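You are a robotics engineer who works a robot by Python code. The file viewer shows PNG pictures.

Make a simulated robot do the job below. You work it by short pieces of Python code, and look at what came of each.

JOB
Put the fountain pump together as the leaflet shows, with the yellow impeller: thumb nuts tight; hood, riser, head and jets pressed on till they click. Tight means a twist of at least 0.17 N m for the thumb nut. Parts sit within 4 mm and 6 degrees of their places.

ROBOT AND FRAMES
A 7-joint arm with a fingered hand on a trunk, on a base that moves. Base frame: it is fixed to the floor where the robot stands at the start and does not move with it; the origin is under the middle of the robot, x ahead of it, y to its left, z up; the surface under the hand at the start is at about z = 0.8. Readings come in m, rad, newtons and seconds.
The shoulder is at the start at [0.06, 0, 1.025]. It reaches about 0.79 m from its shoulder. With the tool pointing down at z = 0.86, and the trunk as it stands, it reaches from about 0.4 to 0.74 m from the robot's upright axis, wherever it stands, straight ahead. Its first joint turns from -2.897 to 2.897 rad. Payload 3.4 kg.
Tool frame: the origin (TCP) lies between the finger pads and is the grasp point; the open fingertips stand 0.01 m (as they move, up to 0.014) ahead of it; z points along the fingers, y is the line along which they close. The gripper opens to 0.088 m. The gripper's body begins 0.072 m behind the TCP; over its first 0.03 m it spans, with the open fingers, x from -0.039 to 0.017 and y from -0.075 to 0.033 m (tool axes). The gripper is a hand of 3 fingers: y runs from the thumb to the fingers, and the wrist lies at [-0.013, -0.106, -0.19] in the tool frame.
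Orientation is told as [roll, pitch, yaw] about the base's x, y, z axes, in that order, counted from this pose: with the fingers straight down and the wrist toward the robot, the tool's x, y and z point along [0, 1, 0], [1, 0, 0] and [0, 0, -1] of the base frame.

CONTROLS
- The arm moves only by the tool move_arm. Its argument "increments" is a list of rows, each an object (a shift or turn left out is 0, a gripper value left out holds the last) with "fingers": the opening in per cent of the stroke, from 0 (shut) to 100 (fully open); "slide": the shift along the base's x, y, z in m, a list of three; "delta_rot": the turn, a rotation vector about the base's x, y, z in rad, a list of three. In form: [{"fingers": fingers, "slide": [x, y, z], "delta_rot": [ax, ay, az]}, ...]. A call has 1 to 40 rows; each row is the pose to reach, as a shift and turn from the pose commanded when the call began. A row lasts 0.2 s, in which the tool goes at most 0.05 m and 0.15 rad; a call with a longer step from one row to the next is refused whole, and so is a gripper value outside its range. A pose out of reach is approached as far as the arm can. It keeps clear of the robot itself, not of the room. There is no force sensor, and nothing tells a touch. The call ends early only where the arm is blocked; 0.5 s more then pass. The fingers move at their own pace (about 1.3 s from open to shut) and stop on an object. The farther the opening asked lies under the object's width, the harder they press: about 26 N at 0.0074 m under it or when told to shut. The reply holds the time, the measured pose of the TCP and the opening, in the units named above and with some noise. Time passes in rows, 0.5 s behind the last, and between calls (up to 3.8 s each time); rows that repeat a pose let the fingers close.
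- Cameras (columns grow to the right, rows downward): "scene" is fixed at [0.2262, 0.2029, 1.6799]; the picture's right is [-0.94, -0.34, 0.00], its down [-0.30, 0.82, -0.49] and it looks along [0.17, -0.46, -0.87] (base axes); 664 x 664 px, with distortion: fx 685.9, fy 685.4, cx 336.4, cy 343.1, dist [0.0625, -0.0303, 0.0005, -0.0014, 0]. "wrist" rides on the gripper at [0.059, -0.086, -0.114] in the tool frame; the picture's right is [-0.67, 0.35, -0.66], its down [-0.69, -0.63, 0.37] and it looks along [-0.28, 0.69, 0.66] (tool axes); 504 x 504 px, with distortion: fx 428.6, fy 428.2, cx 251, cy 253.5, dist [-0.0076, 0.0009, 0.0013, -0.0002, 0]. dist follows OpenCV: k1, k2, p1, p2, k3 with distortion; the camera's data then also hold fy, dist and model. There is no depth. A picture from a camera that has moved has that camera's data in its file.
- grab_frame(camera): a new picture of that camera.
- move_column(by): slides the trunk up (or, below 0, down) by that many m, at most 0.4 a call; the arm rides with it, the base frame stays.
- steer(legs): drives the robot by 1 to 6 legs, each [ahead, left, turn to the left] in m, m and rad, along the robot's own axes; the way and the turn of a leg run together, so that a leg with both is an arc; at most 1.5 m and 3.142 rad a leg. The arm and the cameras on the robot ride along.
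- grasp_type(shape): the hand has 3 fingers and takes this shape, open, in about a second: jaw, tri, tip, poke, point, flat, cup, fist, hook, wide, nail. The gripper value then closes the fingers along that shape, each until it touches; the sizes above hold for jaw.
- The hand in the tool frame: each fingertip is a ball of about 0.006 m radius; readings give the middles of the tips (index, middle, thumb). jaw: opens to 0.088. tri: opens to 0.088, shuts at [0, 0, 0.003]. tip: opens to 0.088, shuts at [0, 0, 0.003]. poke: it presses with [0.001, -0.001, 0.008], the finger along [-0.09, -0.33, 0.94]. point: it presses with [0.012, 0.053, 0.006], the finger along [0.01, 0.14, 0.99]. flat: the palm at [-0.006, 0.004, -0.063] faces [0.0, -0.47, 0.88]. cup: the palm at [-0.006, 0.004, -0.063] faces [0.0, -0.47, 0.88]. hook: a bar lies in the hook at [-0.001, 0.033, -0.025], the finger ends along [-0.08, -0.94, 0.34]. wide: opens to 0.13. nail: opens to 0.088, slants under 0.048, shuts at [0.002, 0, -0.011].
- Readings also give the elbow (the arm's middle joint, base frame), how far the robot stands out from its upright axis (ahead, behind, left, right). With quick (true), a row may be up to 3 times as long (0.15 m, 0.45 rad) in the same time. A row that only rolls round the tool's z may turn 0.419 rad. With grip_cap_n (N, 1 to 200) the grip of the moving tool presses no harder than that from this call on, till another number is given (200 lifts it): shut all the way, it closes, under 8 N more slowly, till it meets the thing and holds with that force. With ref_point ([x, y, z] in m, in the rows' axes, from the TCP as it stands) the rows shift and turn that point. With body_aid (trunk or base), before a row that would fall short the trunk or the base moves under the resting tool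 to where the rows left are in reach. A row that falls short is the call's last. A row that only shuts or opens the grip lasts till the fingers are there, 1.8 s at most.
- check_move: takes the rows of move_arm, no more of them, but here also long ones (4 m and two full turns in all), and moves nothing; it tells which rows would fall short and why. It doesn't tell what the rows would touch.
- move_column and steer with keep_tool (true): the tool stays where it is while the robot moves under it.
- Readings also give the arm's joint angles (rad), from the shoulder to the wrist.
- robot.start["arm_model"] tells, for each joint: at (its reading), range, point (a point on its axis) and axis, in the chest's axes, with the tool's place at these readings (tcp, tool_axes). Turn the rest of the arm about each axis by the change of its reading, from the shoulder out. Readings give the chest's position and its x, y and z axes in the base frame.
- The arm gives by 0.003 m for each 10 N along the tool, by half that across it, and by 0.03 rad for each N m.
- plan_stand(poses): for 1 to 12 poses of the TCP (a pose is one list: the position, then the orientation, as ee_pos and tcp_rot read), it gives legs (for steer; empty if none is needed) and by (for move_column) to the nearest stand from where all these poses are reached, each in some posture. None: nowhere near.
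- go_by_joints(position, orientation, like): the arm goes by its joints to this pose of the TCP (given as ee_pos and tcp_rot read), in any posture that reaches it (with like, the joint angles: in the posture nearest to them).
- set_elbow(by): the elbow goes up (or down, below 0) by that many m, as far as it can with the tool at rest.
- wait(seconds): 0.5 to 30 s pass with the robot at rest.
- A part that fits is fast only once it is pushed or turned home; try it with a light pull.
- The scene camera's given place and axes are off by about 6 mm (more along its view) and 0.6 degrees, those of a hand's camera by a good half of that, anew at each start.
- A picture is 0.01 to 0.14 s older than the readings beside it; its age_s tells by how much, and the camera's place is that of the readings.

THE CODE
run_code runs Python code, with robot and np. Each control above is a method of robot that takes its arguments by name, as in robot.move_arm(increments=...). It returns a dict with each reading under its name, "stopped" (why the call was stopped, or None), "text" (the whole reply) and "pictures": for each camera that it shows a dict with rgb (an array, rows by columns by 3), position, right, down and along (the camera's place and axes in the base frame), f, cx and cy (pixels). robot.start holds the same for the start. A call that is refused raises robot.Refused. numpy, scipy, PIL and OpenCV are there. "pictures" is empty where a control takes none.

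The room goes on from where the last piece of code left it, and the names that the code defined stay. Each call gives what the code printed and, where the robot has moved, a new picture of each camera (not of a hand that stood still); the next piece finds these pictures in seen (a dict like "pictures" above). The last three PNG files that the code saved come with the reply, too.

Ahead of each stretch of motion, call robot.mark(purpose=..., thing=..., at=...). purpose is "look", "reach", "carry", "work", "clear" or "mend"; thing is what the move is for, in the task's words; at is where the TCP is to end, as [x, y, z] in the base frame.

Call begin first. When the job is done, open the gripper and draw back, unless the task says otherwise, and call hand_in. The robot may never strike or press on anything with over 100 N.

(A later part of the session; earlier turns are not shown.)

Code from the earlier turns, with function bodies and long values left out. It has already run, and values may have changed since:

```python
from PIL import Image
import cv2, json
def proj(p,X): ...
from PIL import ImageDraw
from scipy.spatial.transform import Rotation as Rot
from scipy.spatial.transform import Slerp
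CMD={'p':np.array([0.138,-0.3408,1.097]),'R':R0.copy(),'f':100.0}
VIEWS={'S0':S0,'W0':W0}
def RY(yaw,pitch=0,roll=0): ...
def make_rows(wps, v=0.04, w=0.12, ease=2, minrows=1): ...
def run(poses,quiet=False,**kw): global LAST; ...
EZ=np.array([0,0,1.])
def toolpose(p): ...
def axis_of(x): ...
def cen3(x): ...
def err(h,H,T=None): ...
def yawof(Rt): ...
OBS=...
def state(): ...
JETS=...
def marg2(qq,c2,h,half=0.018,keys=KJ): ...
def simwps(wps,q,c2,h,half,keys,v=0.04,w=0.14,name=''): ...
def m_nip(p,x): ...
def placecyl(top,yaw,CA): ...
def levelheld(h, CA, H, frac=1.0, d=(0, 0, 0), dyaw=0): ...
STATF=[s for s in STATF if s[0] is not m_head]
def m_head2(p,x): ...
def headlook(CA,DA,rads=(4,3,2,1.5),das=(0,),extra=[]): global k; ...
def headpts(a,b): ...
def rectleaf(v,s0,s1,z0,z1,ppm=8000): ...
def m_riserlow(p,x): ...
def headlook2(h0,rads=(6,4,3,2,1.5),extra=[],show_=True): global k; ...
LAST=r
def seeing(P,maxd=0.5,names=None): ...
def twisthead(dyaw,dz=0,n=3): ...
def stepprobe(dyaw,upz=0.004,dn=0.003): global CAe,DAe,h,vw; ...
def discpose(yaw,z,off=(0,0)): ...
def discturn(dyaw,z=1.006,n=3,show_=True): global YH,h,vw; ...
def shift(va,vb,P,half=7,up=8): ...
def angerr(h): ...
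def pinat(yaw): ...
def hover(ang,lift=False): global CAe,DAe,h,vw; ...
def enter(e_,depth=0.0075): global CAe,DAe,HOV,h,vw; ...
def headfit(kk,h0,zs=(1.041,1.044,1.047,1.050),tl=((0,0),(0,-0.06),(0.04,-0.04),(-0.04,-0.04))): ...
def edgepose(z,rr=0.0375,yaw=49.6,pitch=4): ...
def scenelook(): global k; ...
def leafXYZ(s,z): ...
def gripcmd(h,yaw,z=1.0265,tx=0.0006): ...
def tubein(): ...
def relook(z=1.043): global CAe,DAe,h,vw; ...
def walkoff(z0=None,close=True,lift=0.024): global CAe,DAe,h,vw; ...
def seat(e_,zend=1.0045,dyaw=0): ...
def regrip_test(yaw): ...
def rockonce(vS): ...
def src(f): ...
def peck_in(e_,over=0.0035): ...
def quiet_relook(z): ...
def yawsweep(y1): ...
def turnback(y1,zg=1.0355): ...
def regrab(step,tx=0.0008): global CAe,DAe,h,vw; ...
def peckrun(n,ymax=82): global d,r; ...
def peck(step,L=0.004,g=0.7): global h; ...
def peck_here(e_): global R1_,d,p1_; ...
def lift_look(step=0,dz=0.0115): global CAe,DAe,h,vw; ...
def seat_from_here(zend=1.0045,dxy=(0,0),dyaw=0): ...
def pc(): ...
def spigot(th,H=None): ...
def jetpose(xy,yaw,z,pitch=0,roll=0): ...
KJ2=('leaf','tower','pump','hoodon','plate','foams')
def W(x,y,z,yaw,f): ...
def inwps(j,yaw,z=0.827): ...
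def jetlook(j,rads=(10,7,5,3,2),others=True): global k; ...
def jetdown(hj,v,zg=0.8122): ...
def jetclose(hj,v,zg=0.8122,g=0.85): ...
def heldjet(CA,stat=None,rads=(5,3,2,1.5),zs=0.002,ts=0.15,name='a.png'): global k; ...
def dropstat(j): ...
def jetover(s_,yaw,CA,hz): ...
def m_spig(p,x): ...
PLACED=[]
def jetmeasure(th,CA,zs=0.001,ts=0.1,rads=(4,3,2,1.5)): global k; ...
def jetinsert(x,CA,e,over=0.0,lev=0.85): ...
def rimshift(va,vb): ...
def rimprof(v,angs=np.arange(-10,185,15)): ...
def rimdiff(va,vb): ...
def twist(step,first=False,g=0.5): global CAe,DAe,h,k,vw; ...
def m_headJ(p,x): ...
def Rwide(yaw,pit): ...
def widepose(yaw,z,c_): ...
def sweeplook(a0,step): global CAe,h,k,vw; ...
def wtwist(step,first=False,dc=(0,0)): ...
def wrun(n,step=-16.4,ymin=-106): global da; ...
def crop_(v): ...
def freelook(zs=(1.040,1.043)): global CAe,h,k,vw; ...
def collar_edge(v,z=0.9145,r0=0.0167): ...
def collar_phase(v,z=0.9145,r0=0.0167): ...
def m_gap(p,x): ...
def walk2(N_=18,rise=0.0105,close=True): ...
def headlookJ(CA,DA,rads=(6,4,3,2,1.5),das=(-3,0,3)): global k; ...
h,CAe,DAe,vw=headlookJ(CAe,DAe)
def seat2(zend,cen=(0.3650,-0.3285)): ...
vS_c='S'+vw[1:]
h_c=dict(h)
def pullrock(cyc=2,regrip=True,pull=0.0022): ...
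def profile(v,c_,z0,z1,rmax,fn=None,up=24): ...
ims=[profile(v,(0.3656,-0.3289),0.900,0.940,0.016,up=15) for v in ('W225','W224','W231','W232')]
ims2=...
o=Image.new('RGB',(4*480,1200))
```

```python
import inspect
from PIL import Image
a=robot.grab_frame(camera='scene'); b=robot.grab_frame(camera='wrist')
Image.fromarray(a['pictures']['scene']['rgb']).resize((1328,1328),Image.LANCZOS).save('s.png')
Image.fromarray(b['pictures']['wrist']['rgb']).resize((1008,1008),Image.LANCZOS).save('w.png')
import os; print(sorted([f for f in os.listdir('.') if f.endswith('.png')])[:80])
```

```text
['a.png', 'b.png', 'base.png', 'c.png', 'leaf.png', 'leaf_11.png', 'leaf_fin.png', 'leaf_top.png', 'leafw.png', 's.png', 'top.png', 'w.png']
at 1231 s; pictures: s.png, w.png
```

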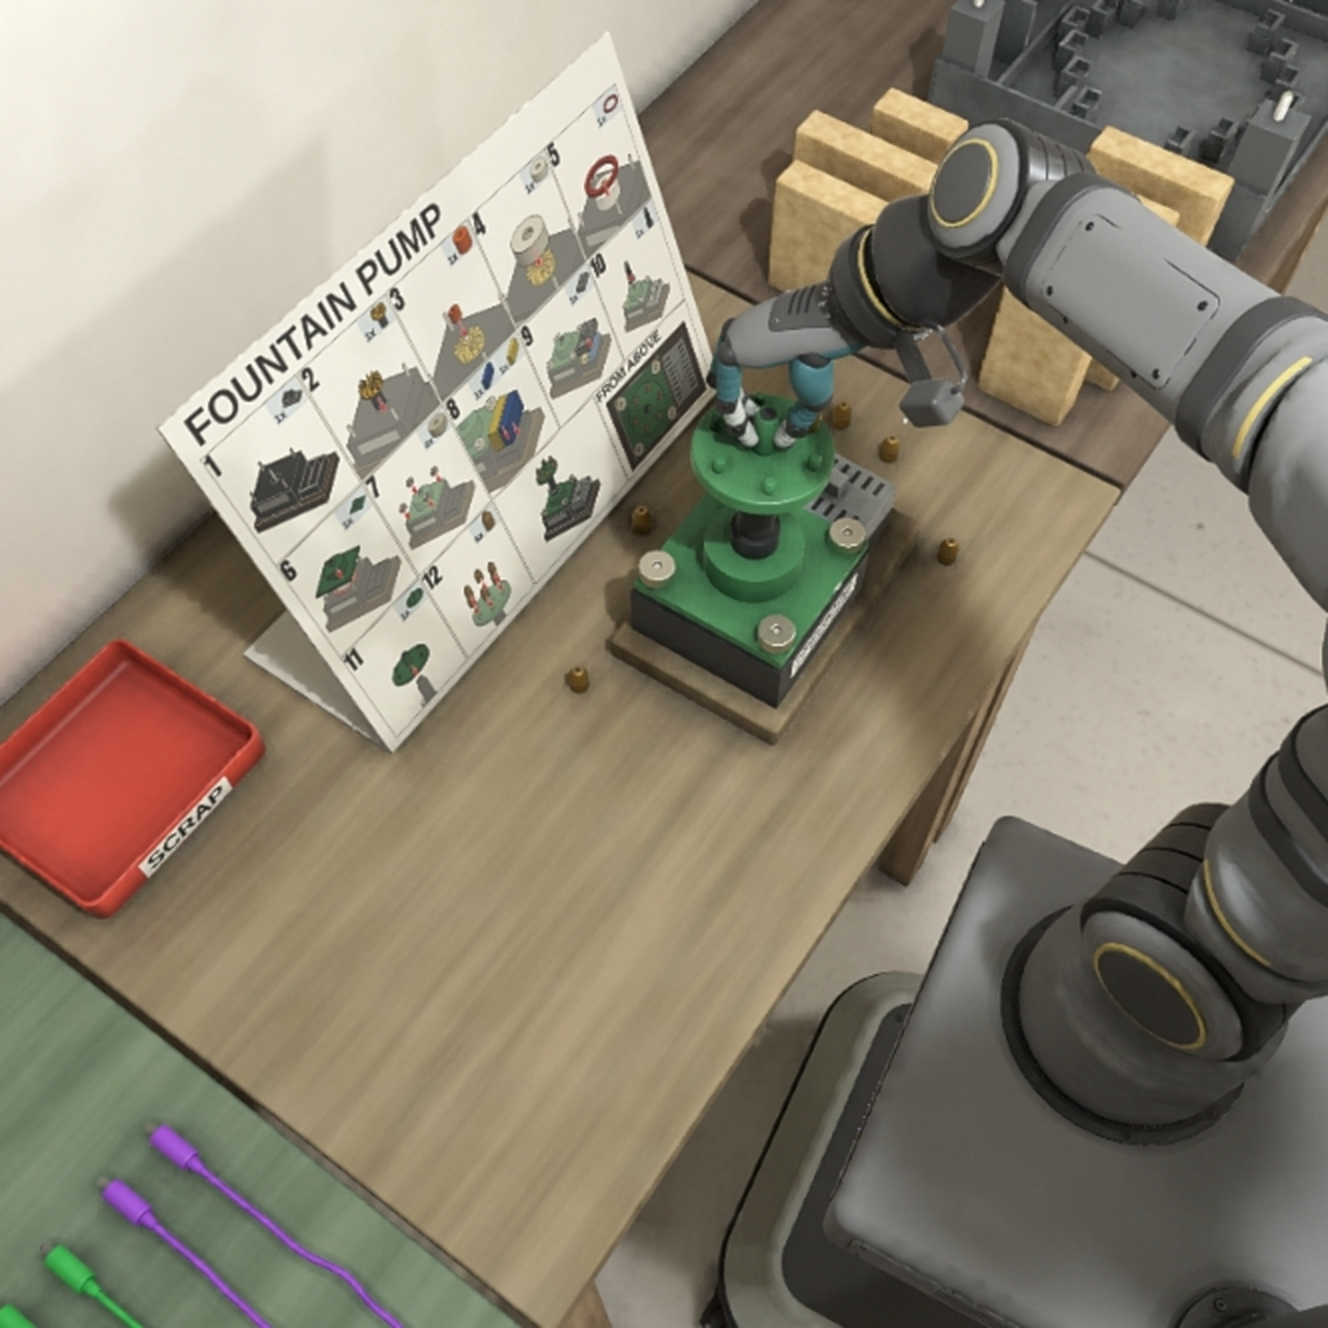

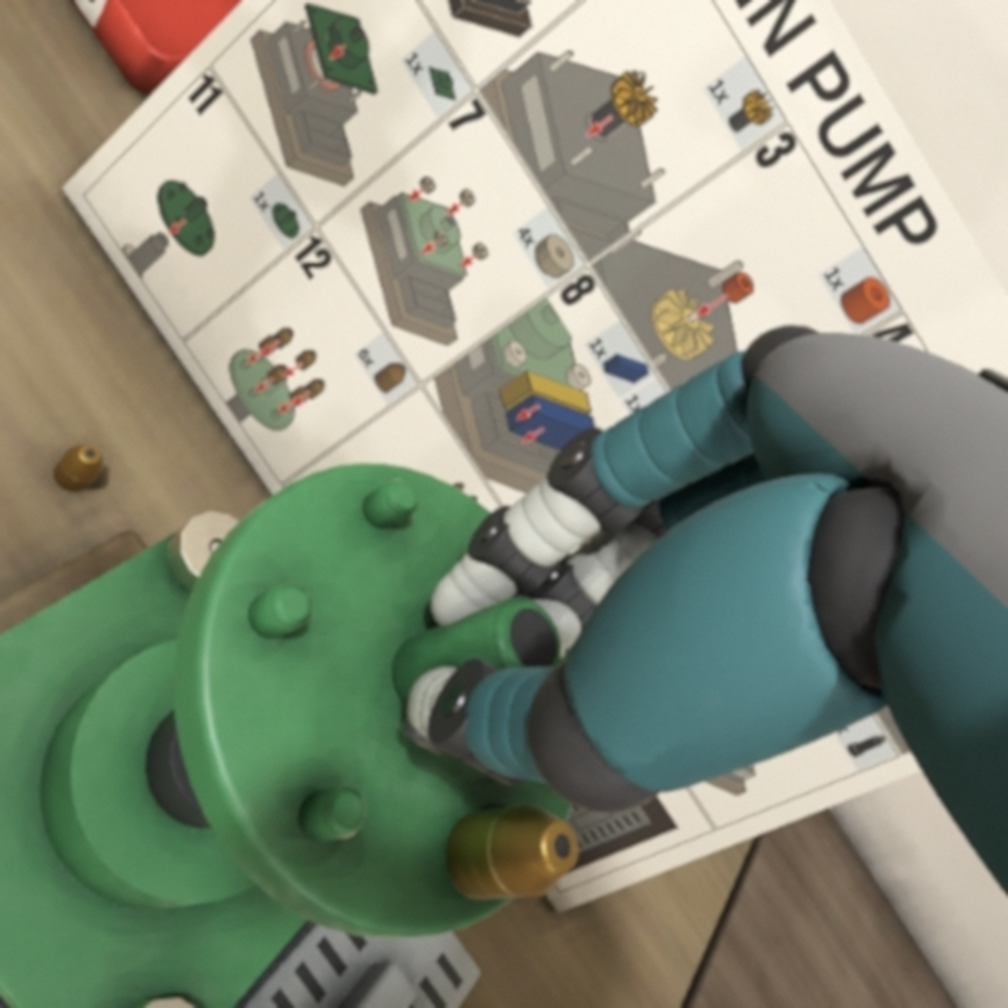

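```python
for f in ['leaf_11.png','leaf_fin.png','leaf_top.png']:
    im=Image.open(f); print(f,im.size); im.save('x_'+f)
```

```text
leaf_11.png (1575, 882)
leaf_fin.png (1622, 882)
leaf_top.png (1542, 619)
at 1231 s; pictures: x_leaf_11.png, x_leaf_fin.png, x_leaf_top.png
```

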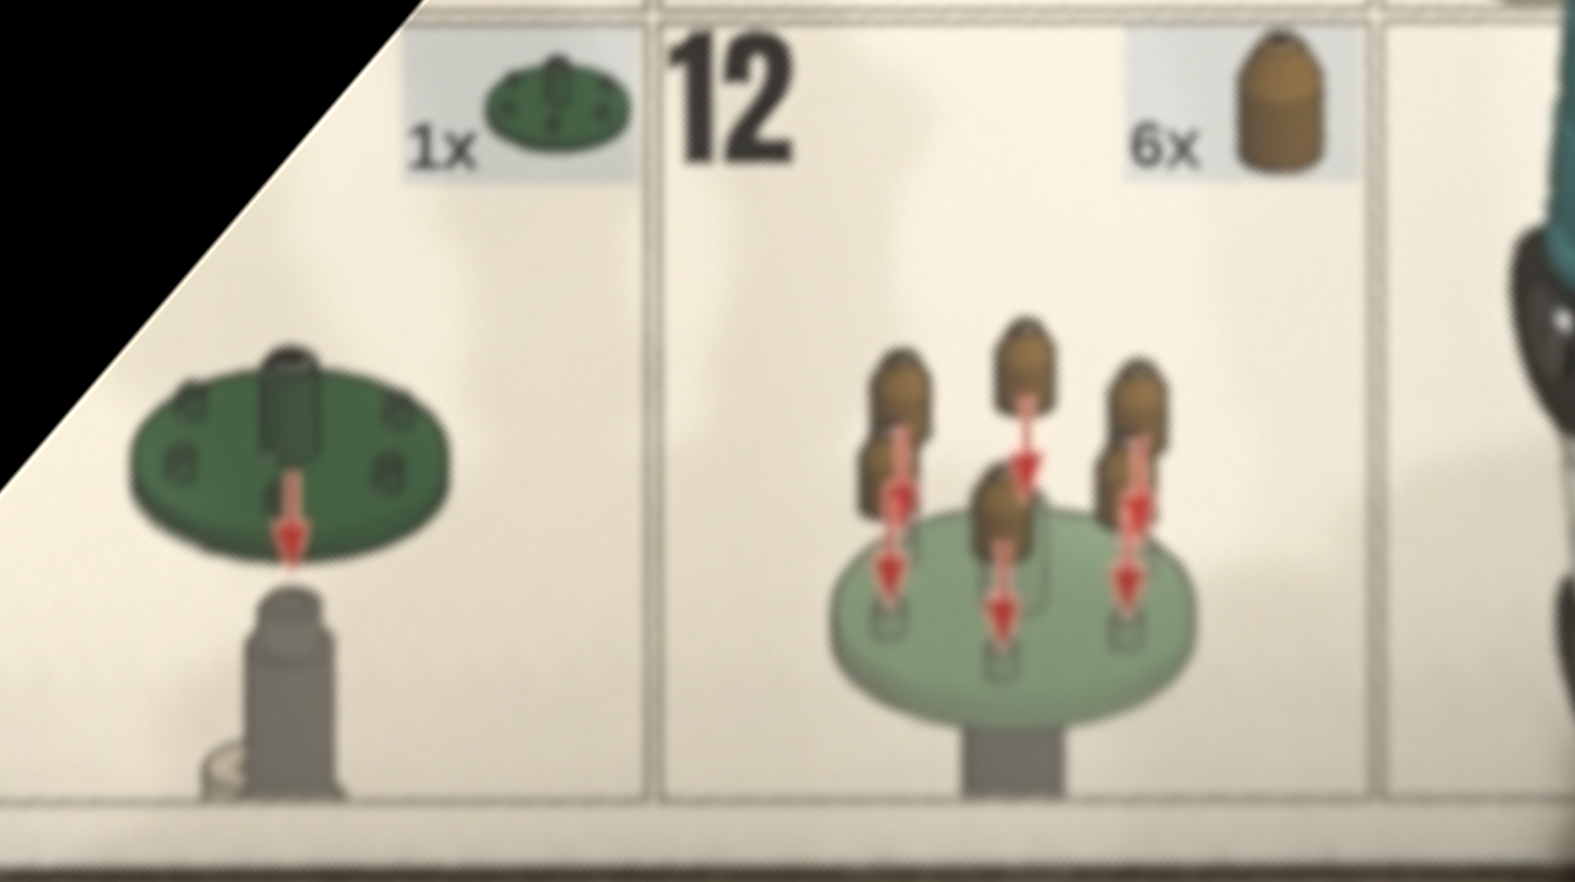

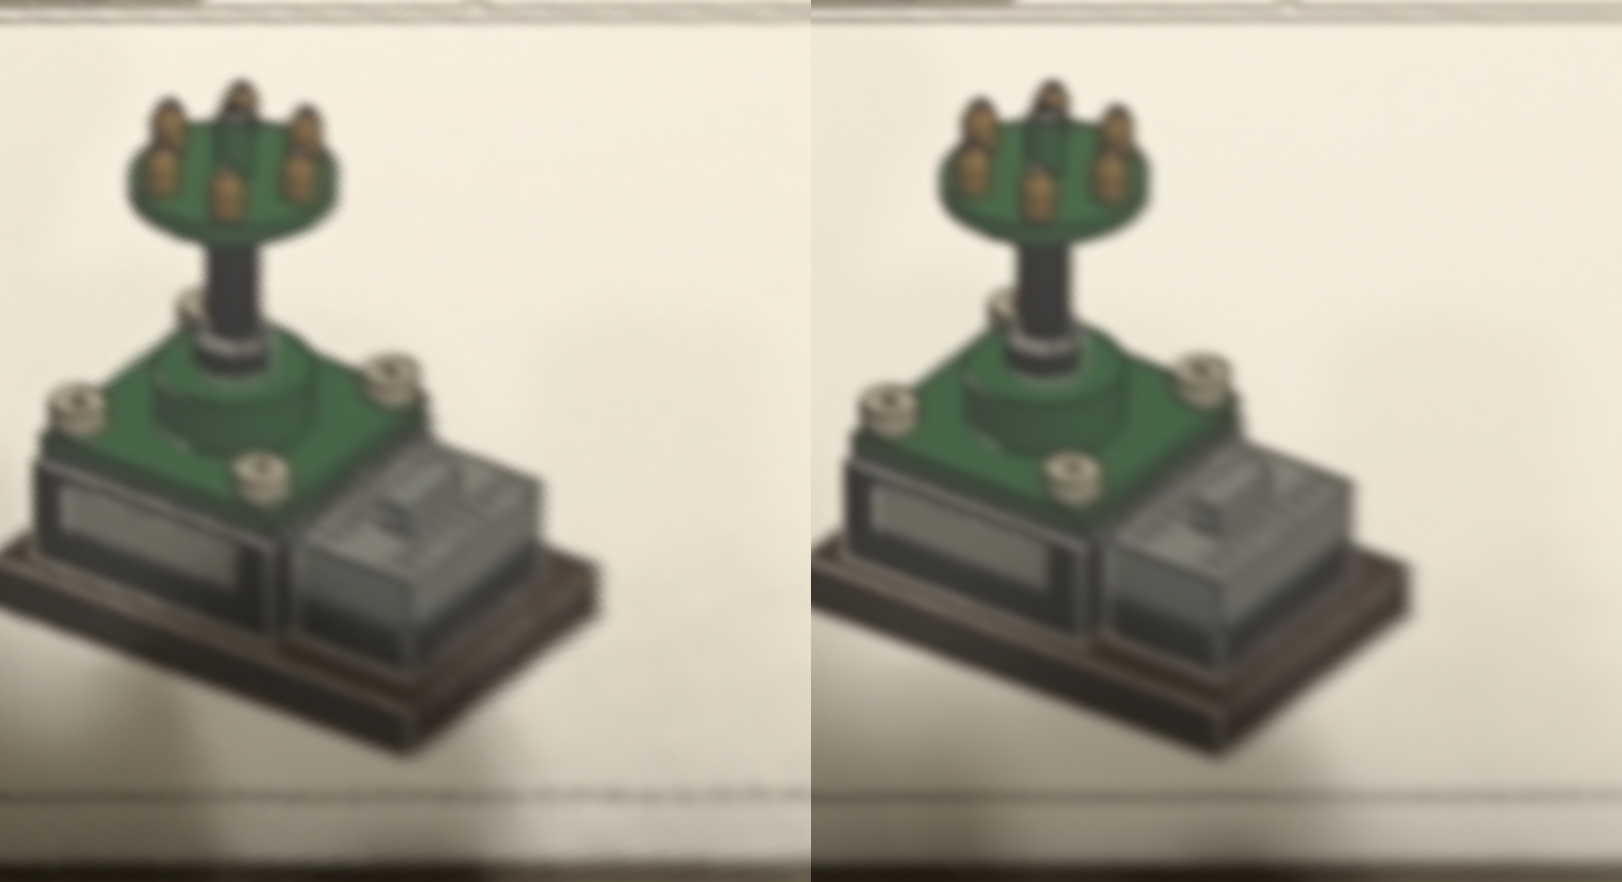

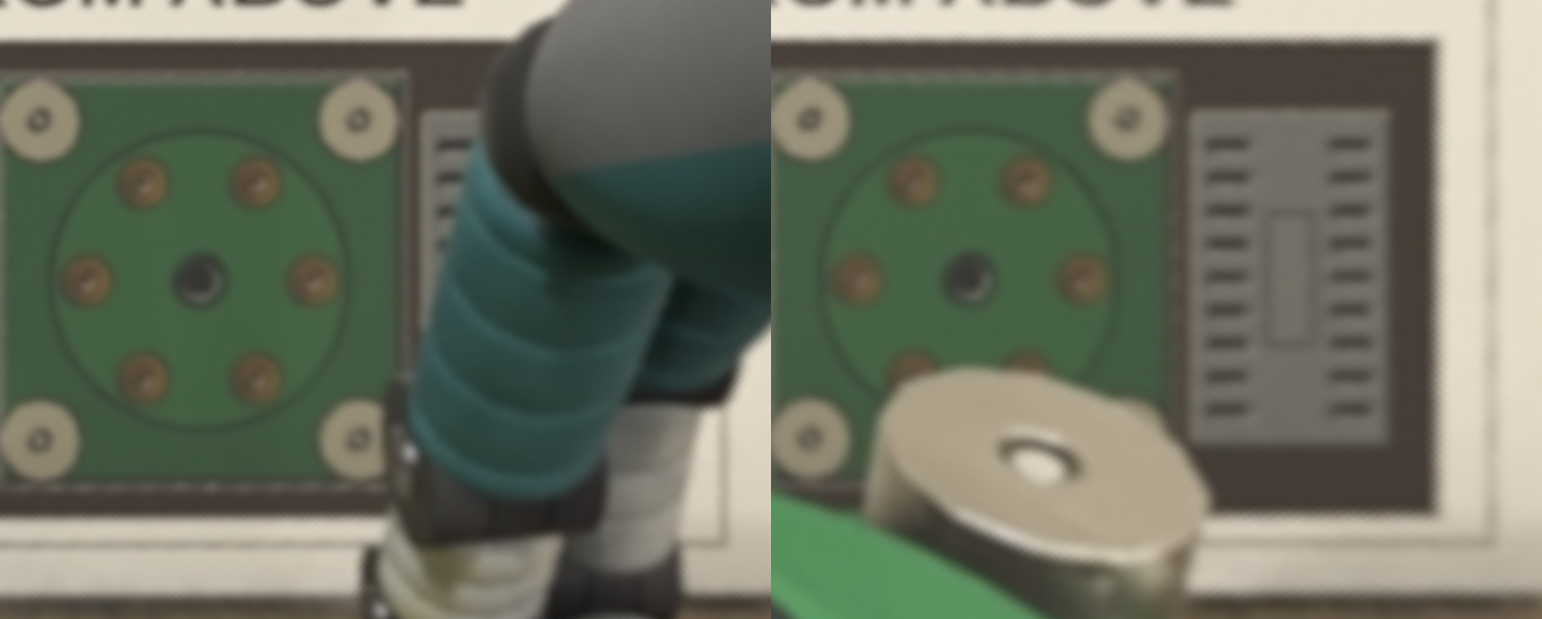

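```python
freelook((1.041,1.044)); print(LAST['ee_pos'],LAST['fingertips'],LAST['gripper_width'])
```

```text
W425 leaf 90 edges 144 med 0.36 corr [ 0.9  0.4  1.2 -0.5  0.7  0.4] sd [0.16 0.18 0.07] tool [ 0.3639 -0.3289  1.0292] tool-cmd mm [-1.9  0.5 -1.7] deg [ 0.24  0.09 -0.03]
F -4 top [ 0.3639 -0.3298  1.0433] tilt [-1.  -1.3] ang -23.8 tube [-0.6  0.2] -14.1 score 205
[0.3624, -0.3267, 1.0298] [[0.0059, 0.0097, 0.0027], [-0.0102, 0.0094, 0.0024], [0.0002, -0.01, 0.0022]] 0.009
at 1231 s; pictures: a.png
```

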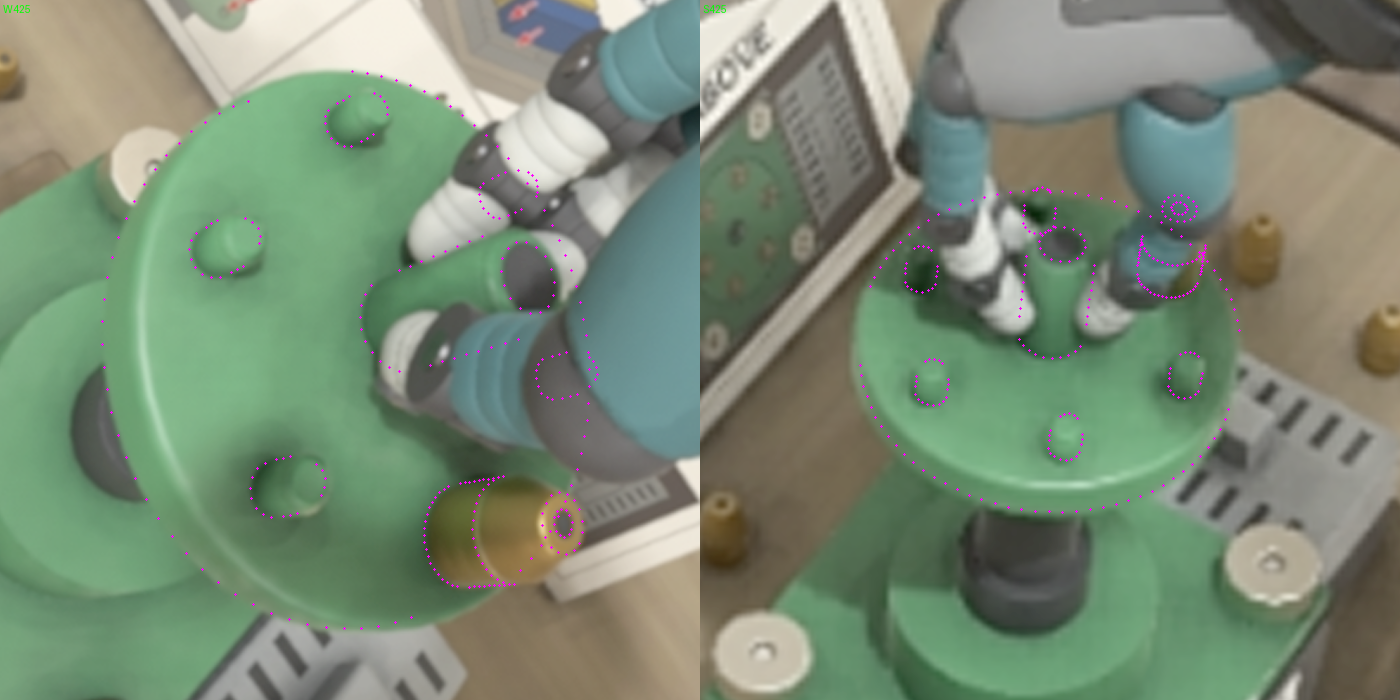

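```python
robot.mark(purpose='mend',thing='head',at=[0.365,-0.329,1.042])
Rc=CMD['R']; cc=CMD['p'].copy(); cc[:2]+=np.array([0.0006,0.0006]); N_=15; rows=[]
for i in range(N_):
    a_=2*np.pi*(i+0.5)/6; s_=min(1,(i+1)/2,(N_-i)/2)
    rows.append((cc+s_*(Rc@np.array([0.0022*np.cos(a_),0.004*np.sin(a_),0]))+EZ*(0.001+0.0095*(i+1)/N_),Rc,0))
r=run(rows,quiet=True,grip_cap_n=13); print('F',round((r['ee_pos'][2]-CMD['p'][2])/0.0003,1),r['fingertips'])
DAe=h['a']-yawof(toolpose(VIEWS[vw])[1])
h,CAe,DAe,vw=headlookJ(CAe,DAe,das=(-6,-3,0,3,6)); err(h,0.056,np.array([0.3651,-0.329,0.9974]))
```

```text
F -5.9 [[0.0039, 0.009, 0.0032], [-0.0094, 0.0127, 0.0027], [0.0002, -0.0094, 0.0019]]
W426 leaf 90 edges 153 med 0.41 corr [ 0.9 -0.7  0.5 -0.5  0.4 -0.3] sd [0.17 0.18 0.07] tool [ 0.3657 -0.329   1.0409] tool-cmd mm [-1.8  0.8 -0.5] deg [0.2  0.09 0.03]
score 180 in tool [ -2.7   0.9 -13.3] [-0.04   0.034 -0.999] angle err -14.44
top err mm [ 1.58 -2.67] z 1.0543 | bottom err mm [-0.46 -0.31] z 0.9984 tilt deg [ 2.1 -2.4]
at 1234 s; pictures: scene, wrist, a.png
```

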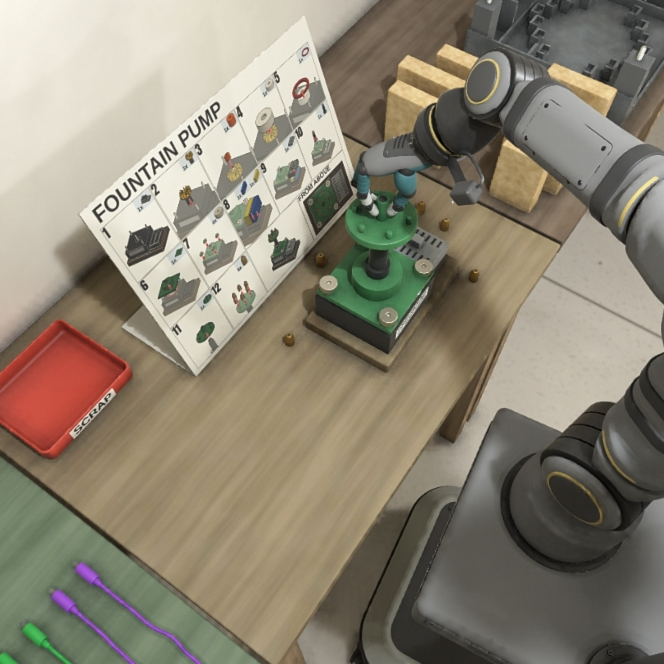

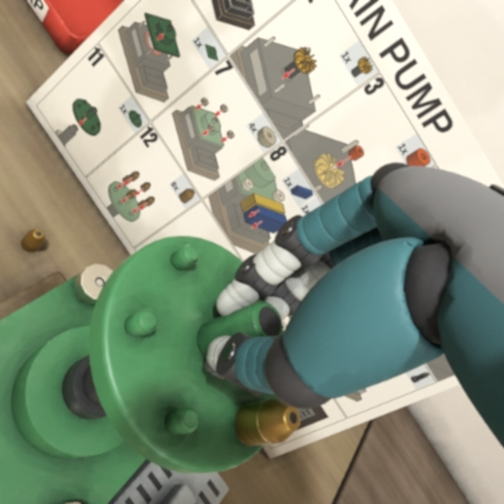

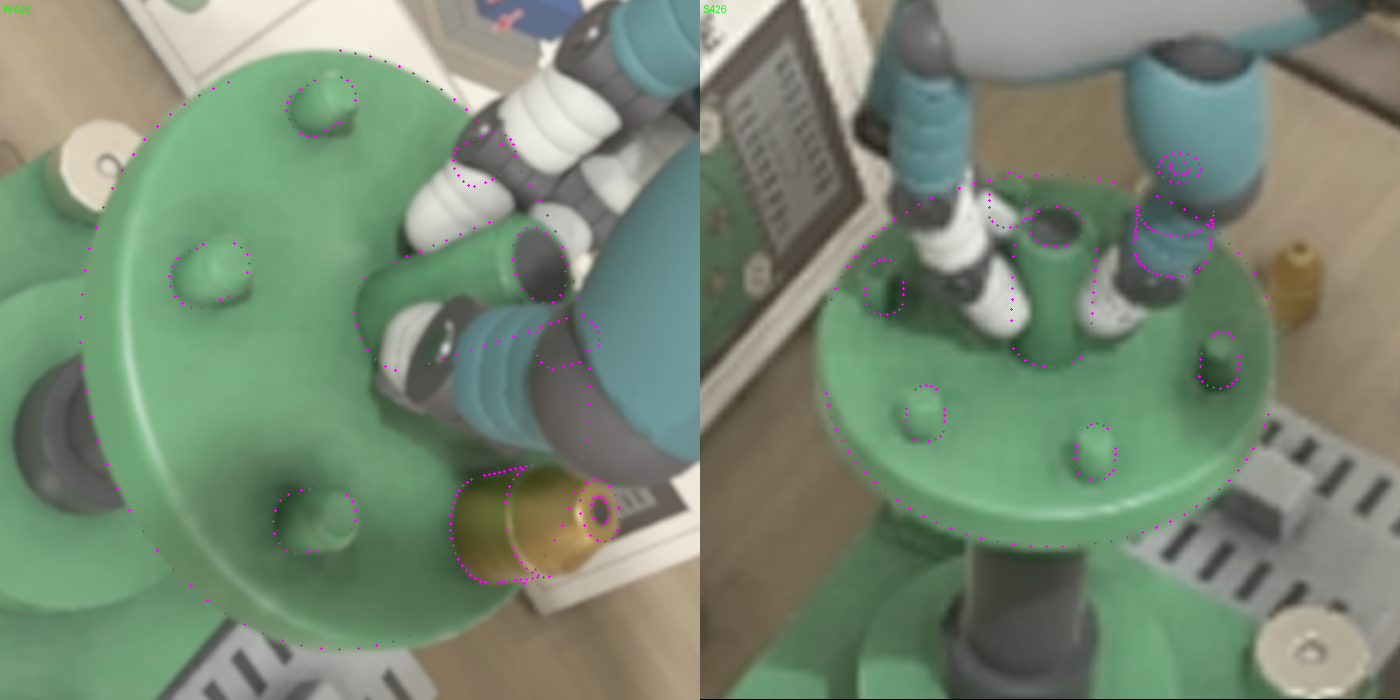

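```python
robot.mark(purpose='carry',thing='head',at=[0.365,-0.329,1.044])
b=cen3(h)-0.056*axis_of(h); d=np.r_[np.array([0.3651,-0.329])-b[:2],0]
p1,R1=levelheld(h,CAe,0.056,0.9,d=d,dyaw=-angerr(h)); p0_,Rc=CMD['p'].copy(),CMD['R']
sl=Slerp([0,1],Rot.from_matrix([Rc,R1]))
rows=[(p0_+EZ*0.006,Rc,0)]+[(p0_+(p1-p0_)*f_+EZ*z_,sl(f_).as_matrix(),0) for f_,z_ in ((0.15,0.018),(0.45,0.028),(0.75,0.028),(0.95,0.018),(1,0.008),(1,0.003))]
r=run(rows,quiet=True)
h,CAe,DAe,vw=headlookJ(CAe,DAe); e=err(h,0.056,np.array([0.3651,-0.329,0.9974])); print(r['fingertips'])
```

```text
W427 leaf 90 edges 143 med 0.37 corr [ 0.5  0.8  0.1 -0.6  0.8  0.2] sd [0.18 0.19 0.09] tool [ 0.3642 -0.3273  1.0453] tool-cmd mm [-2.   0.5  0.9] deg [0.42 0.2  0.05]
score 169 in tool [ -2.2   1.4 -13.4] [-0.031  0.037 -0.999] angle err -2.14
top err mm [0.6  0.32] z 1.0588 | bottom err mm [-0.01 -0.07] z 1.0028 tilt deg [0.6 0.4]
[[0.0056, 0.0102, 0.0034], [-0.0094, 0.0127, 0.0027], [0.0003, -0.0091, 0.0026]]
at 1236 s; pictures: scene, wrist, a.png
```

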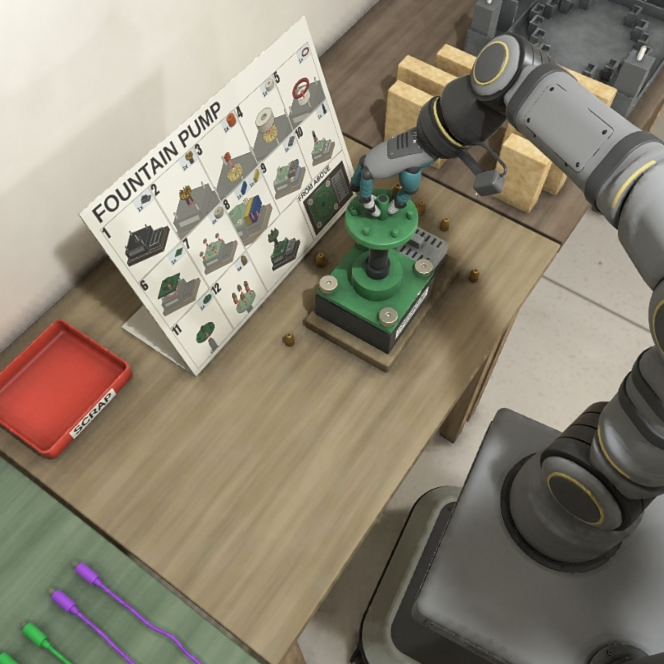

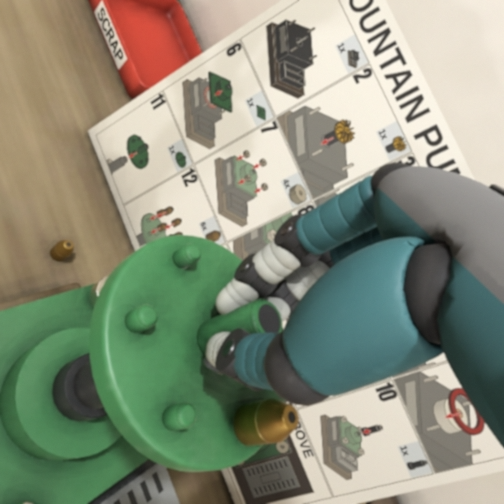

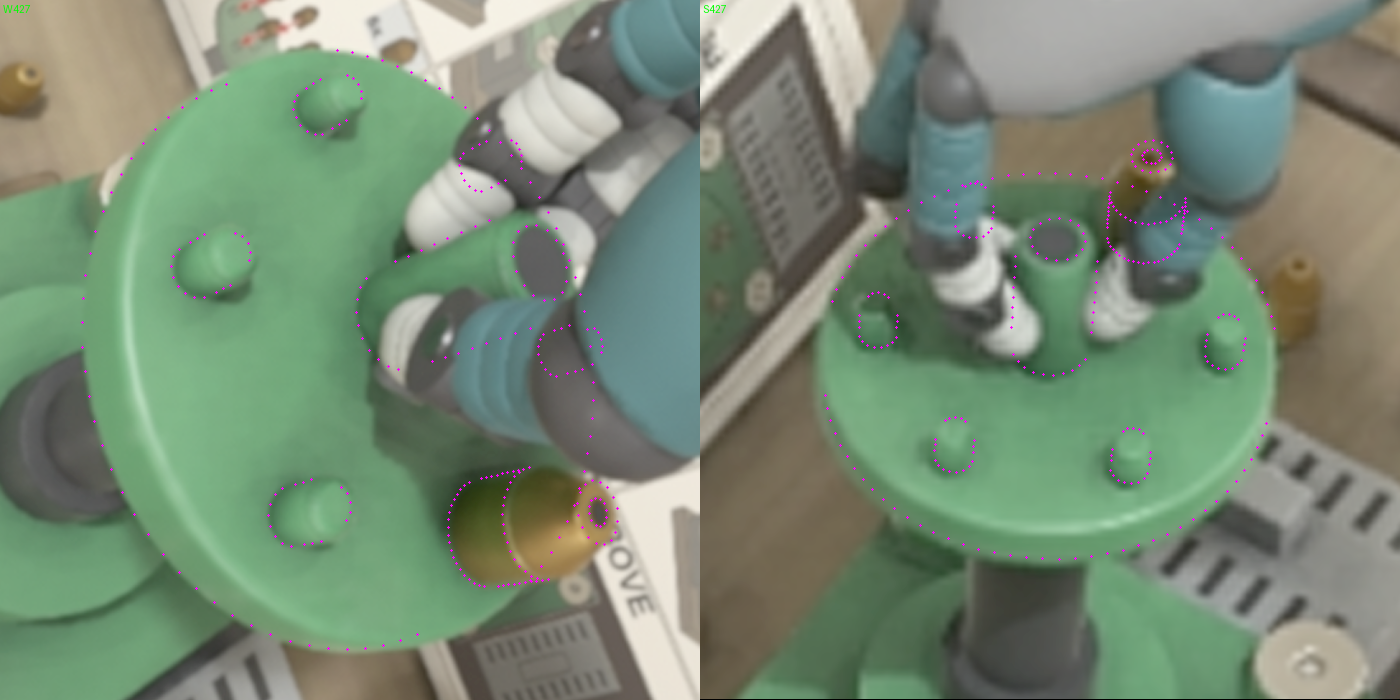

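```python
robot.mark(purpose='carry',thing='head',at=[0.365,-0.329,1.031])
p1,R1=levelheld(h,CAe,0.056,0.8,d=(-e[0],-e[1],0),dyaw=2.1)
rows=[(p1-EZ*z_,R1,0) for z_ in (0.002,0.006,0.009,0.012)]
r=run(rows,quiet=True); freelook((1.046,1.049)); print('depth',round(1000*(0.9974-(h['z']-0.056)),1),r['fingertips'])
```

```text
W428 leaf 90 edges 143 med 0.35 corr [ 0.3  0.2 -1.3 -1.4  1.1  0.6] sd [0.18 0.18 0.09] tool [ 0.3649 -0.3273  1.0357] tool-cmd mm [-0.8  0.7  3.3] deg [ 0.21  0.13 -0.06]
F 8 top [ 0.367  -0.3285  1.0499] tilt [2.1 0.8] ang 0.1 tube [-1.8  0.8] -14.0 score 173
depth 3.5 [[0.0056, 0.0102, 0.0034], [-0.0094, 0.0127, 0.0027], [0.0003, -0.0091, 0.0026]]
at 1237 s; pictures: scene, wrist, a.png
```

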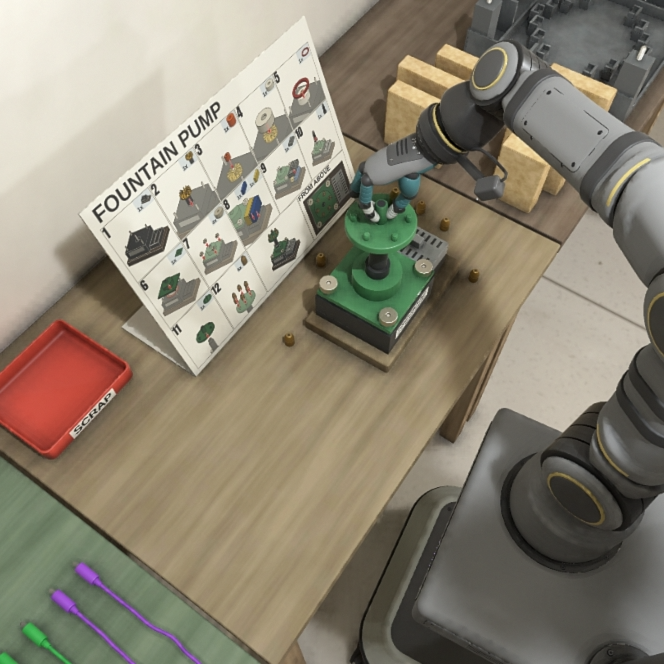

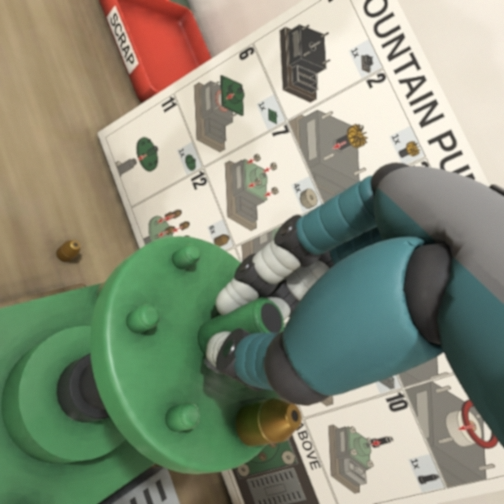

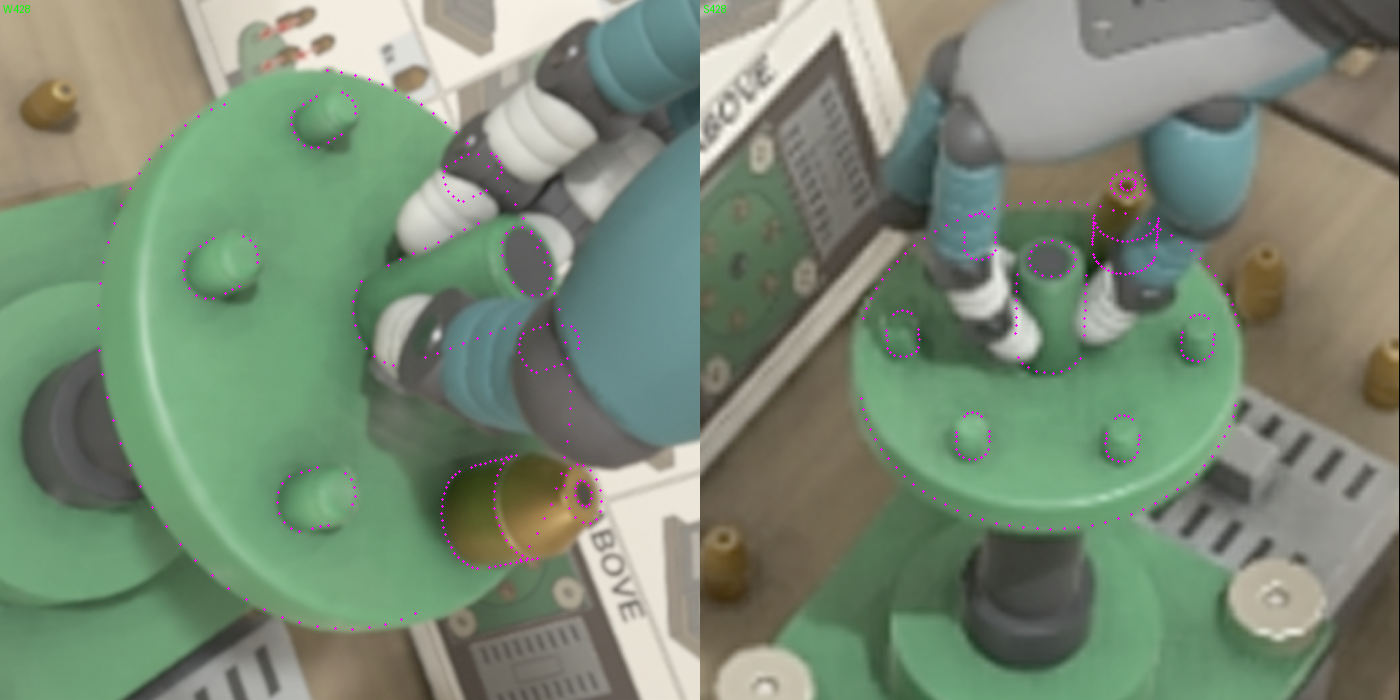

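```python
robot.mark(purpose='work',thing='head',at=[0.365,-0.329,1.02])
seat2(1.006); print(LAST['fingertips'],LAST['ee_pos'],CMD['p']); print(rimdiff('S381','S'+vw[1:]))
```

```text
W429 leaf 90 edges 148 med 0.37 corr [ 0.5  0.2  0.1 -1.1  2.2  1.3] sd [0.17 0.16 0.08] tool [ 0.3633 -0.3268  1.0194] tool-cmd mm [-1.8  1.1 13.4] deg [-0.07 -0.73 -0.25]
F 43 top [ 0.365  -0.3288  1.0409] tilt [0.3 0.3] ang 0.5 tube [-2.4  0.8] -21.6 score 147
depth 12.5
[[0.0064, 0.0092, 0.0032], [-0.0095, 0.0109, 0.002], [0.0009, -0.0088, 0.0016]] [0.3624, -0.3261, 1.0188] [ 0.3651 -0.3279  1.006 ]
[ 1.9 -0.3  1.8 -0.2 -0.2  0.  -0.1  0.  -0.1  1.   0.  -0.6  0.1]
at 1239 s; pictures: scene, wrist, a.png
```

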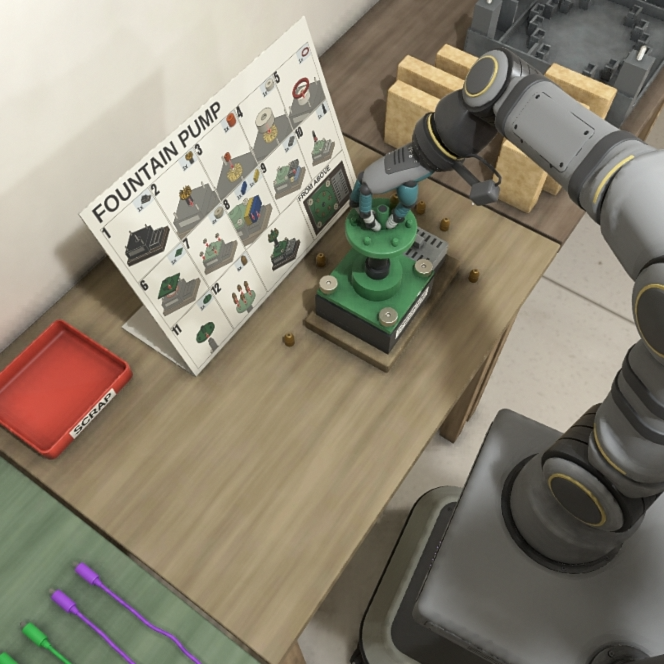

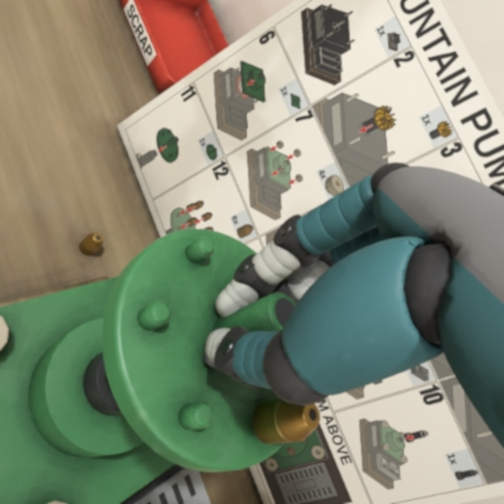

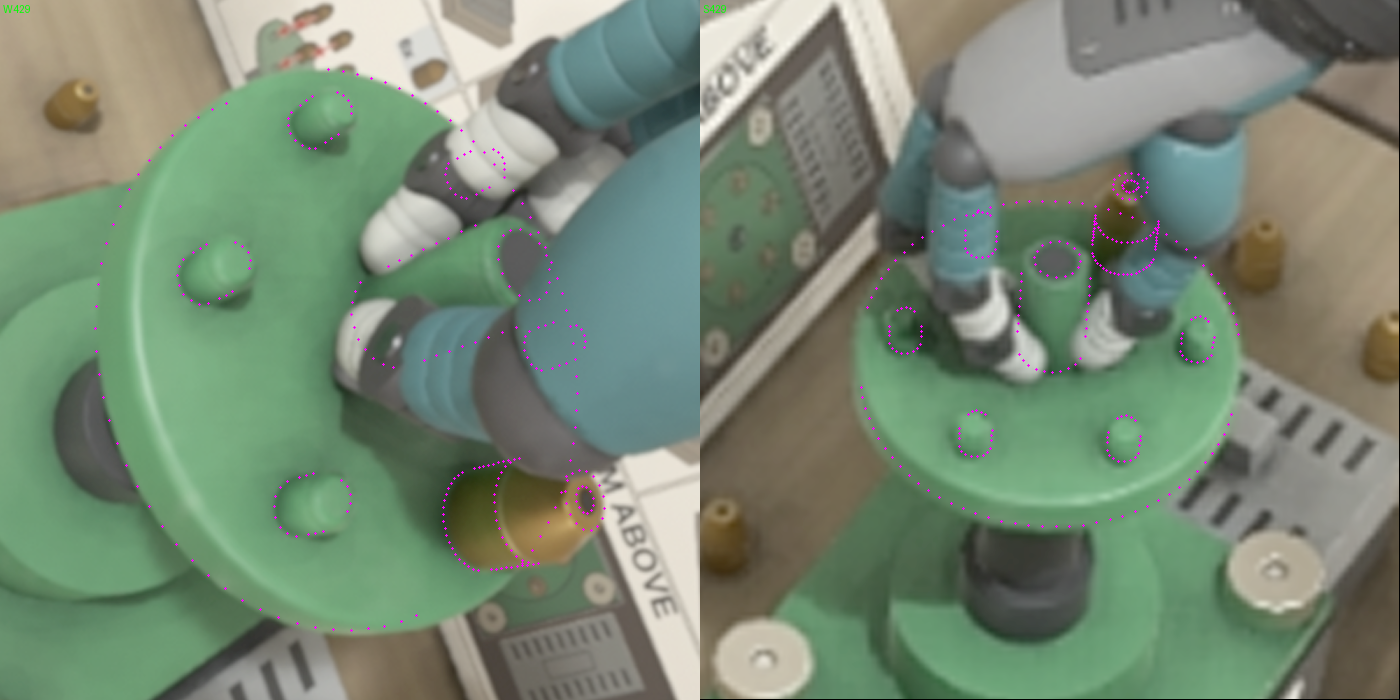

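```python
HEAD=dict(h,z=1.0399,tx=0.,ty=0.,x=0.3651,y=-0.3289); print(angerr(HEAD),[np.round(spigot(t_),4) for t_ in (137.5,77.5,17.5,-42.5,-102.5,-162.5)])
PLACED[:]=[spigot(-102.5)]
print(half,KJ2); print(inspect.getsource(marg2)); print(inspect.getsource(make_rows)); print(JETS, [ (np.round(s[1]['x'],3),np.round(s[1]['y'],3)) for s in STATF])
print({k_:(np.shape(v_) if not isinstance(v_,dict) else 'dict') for k_,v_ in OBS.items()} if isinstance(OBS,dict) else type(OBS))
```

```text
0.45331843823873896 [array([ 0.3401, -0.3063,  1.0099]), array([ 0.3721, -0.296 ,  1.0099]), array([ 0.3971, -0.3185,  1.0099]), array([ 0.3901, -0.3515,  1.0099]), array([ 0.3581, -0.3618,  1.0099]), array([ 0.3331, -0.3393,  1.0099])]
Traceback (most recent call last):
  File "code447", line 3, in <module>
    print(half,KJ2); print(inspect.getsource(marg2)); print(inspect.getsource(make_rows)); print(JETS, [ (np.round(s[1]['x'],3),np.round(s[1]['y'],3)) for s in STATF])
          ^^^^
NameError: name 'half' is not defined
at 1239 s; pictures: none, as the robot has not moved
```

```python
print(KJ2); print(JETS, [ (np.round(s[1]['x'],3),np.round(s[1]['y'],3)) for s in STATF])
print({k_:(np.shape(v_) if not isinstance(v_,dict) else 'dict') for k_,v_ in OBS.items()} if isinstance(OBS,dict) else type(OBS))
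```

```text
('leaf', 'tower', 'pump', 'hoodon', 'plate', 'foams')
{'JA': (0.465, -0.2388), 'JB': (0.4729, -0.3888), 'JC': (0.24, -0.4447), 'JD': (0.2604, -0.1985), 'JE': (0.3573, -0.546), 'JF': (0.3105, -0.5261)} [(np.float64(0.465), np.float64(-0.239)), (np.float64(0.473), np.float64(-0.389)), (np.float64(0.24), np.float64(-0.445))]
{'leaf': (), 'foot': (), 'wall': (), 'tray': (), 'hood': (), 'pump': (), 'riser': (), 'yel': (), 'head': (), 'table': (), 'wedge': (), 'imp2': (), 'foams': (), 'plate': (), 'frame': (), 'hoodon': (), 'riseron': (), 'tower': (), 'blue': (), 'foamsin': ()}
at 1239 s; pictures: none, as the robot has not moved
```

```python
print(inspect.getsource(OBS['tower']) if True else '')
PLAN=[('JC',77,137.5,47.5),('JA',-25,77.5,-12.5),('JB',-95,17.5,-72.5),('JF',-15,-162.5,-72.5),('JE',-15,-42.5,47.5)]
def upw(j,yaw,z,f): return W(JETS[j][0],JETS[j][1],z,yaw,f)
q,c2,hd=state(); prev=(0.365,-0.329,18)
for j,yp,th,yl in PLAN:
    s_=spigot(th); x,y=JETS[j]
    wps=[W(prev[0],prev[1],1.06,prev[2],22),W(0.3*prev[0]+0.7*x,0.3*prev[1]+0.7*y,1.06,0.3*prev[2]+0.7*yp,29),W(x,y,0.98,yp,29)]+inwps(j,yp,0.8122)
    q=simwps(wps,q,c2,hd,0.019,KJ2,name=j+' in')
    wps=[W(x,y,0.90,yp,0),W(x,y,0.98,yp,0),W(0.3*s_[0]+0.7*x,0.3*s_[1]+0.7*y,1.06,0.3*yl+0.7*yp,0),W(s_[0],s_[1],1.06,yl,0)]
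    q=simwps(wps,q,c2,hd,0.013,KJ2,name=j+' out'); prev=(s_[0],s_[1],yl)
```

```text
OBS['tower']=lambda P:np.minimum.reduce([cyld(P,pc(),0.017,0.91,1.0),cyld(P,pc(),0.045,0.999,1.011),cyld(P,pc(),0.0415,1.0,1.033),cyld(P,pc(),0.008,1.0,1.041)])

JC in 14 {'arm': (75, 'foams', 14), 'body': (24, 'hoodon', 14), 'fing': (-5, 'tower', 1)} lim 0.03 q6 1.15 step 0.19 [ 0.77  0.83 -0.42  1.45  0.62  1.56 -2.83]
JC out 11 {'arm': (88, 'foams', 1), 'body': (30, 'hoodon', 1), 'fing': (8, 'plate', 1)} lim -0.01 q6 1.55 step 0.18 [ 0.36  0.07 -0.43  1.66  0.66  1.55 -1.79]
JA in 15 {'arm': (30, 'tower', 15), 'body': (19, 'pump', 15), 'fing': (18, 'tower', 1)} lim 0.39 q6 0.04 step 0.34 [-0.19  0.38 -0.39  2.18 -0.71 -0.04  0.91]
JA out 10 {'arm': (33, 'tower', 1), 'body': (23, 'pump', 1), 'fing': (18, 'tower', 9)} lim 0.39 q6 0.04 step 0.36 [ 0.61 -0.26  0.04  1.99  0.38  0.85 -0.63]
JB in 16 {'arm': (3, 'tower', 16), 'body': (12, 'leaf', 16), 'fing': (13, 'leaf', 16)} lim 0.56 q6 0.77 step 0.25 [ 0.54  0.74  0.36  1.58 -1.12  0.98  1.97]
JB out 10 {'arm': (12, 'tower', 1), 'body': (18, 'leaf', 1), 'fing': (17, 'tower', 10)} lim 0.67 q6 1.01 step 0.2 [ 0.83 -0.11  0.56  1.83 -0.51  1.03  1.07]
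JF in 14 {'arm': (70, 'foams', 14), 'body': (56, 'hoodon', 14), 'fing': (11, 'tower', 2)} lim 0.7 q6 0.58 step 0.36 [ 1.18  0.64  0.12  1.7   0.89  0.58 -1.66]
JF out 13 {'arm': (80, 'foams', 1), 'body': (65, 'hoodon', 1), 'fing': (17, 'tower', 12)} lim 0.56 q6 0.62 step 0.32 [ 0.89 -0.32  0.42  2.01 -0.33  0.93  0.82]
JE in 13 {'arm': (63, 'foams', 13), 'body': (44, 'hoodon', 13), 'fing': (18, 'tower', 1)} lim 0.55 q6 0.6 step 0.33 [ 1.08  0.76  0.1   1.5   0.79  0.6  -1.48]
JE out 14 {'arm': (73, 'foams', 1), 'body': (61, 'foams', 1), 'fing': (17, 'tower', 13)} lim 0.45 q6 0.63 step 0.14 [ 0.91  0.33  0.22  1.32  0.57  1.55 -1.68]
at 1239 s; pictures: none, as the robot has not moved
```

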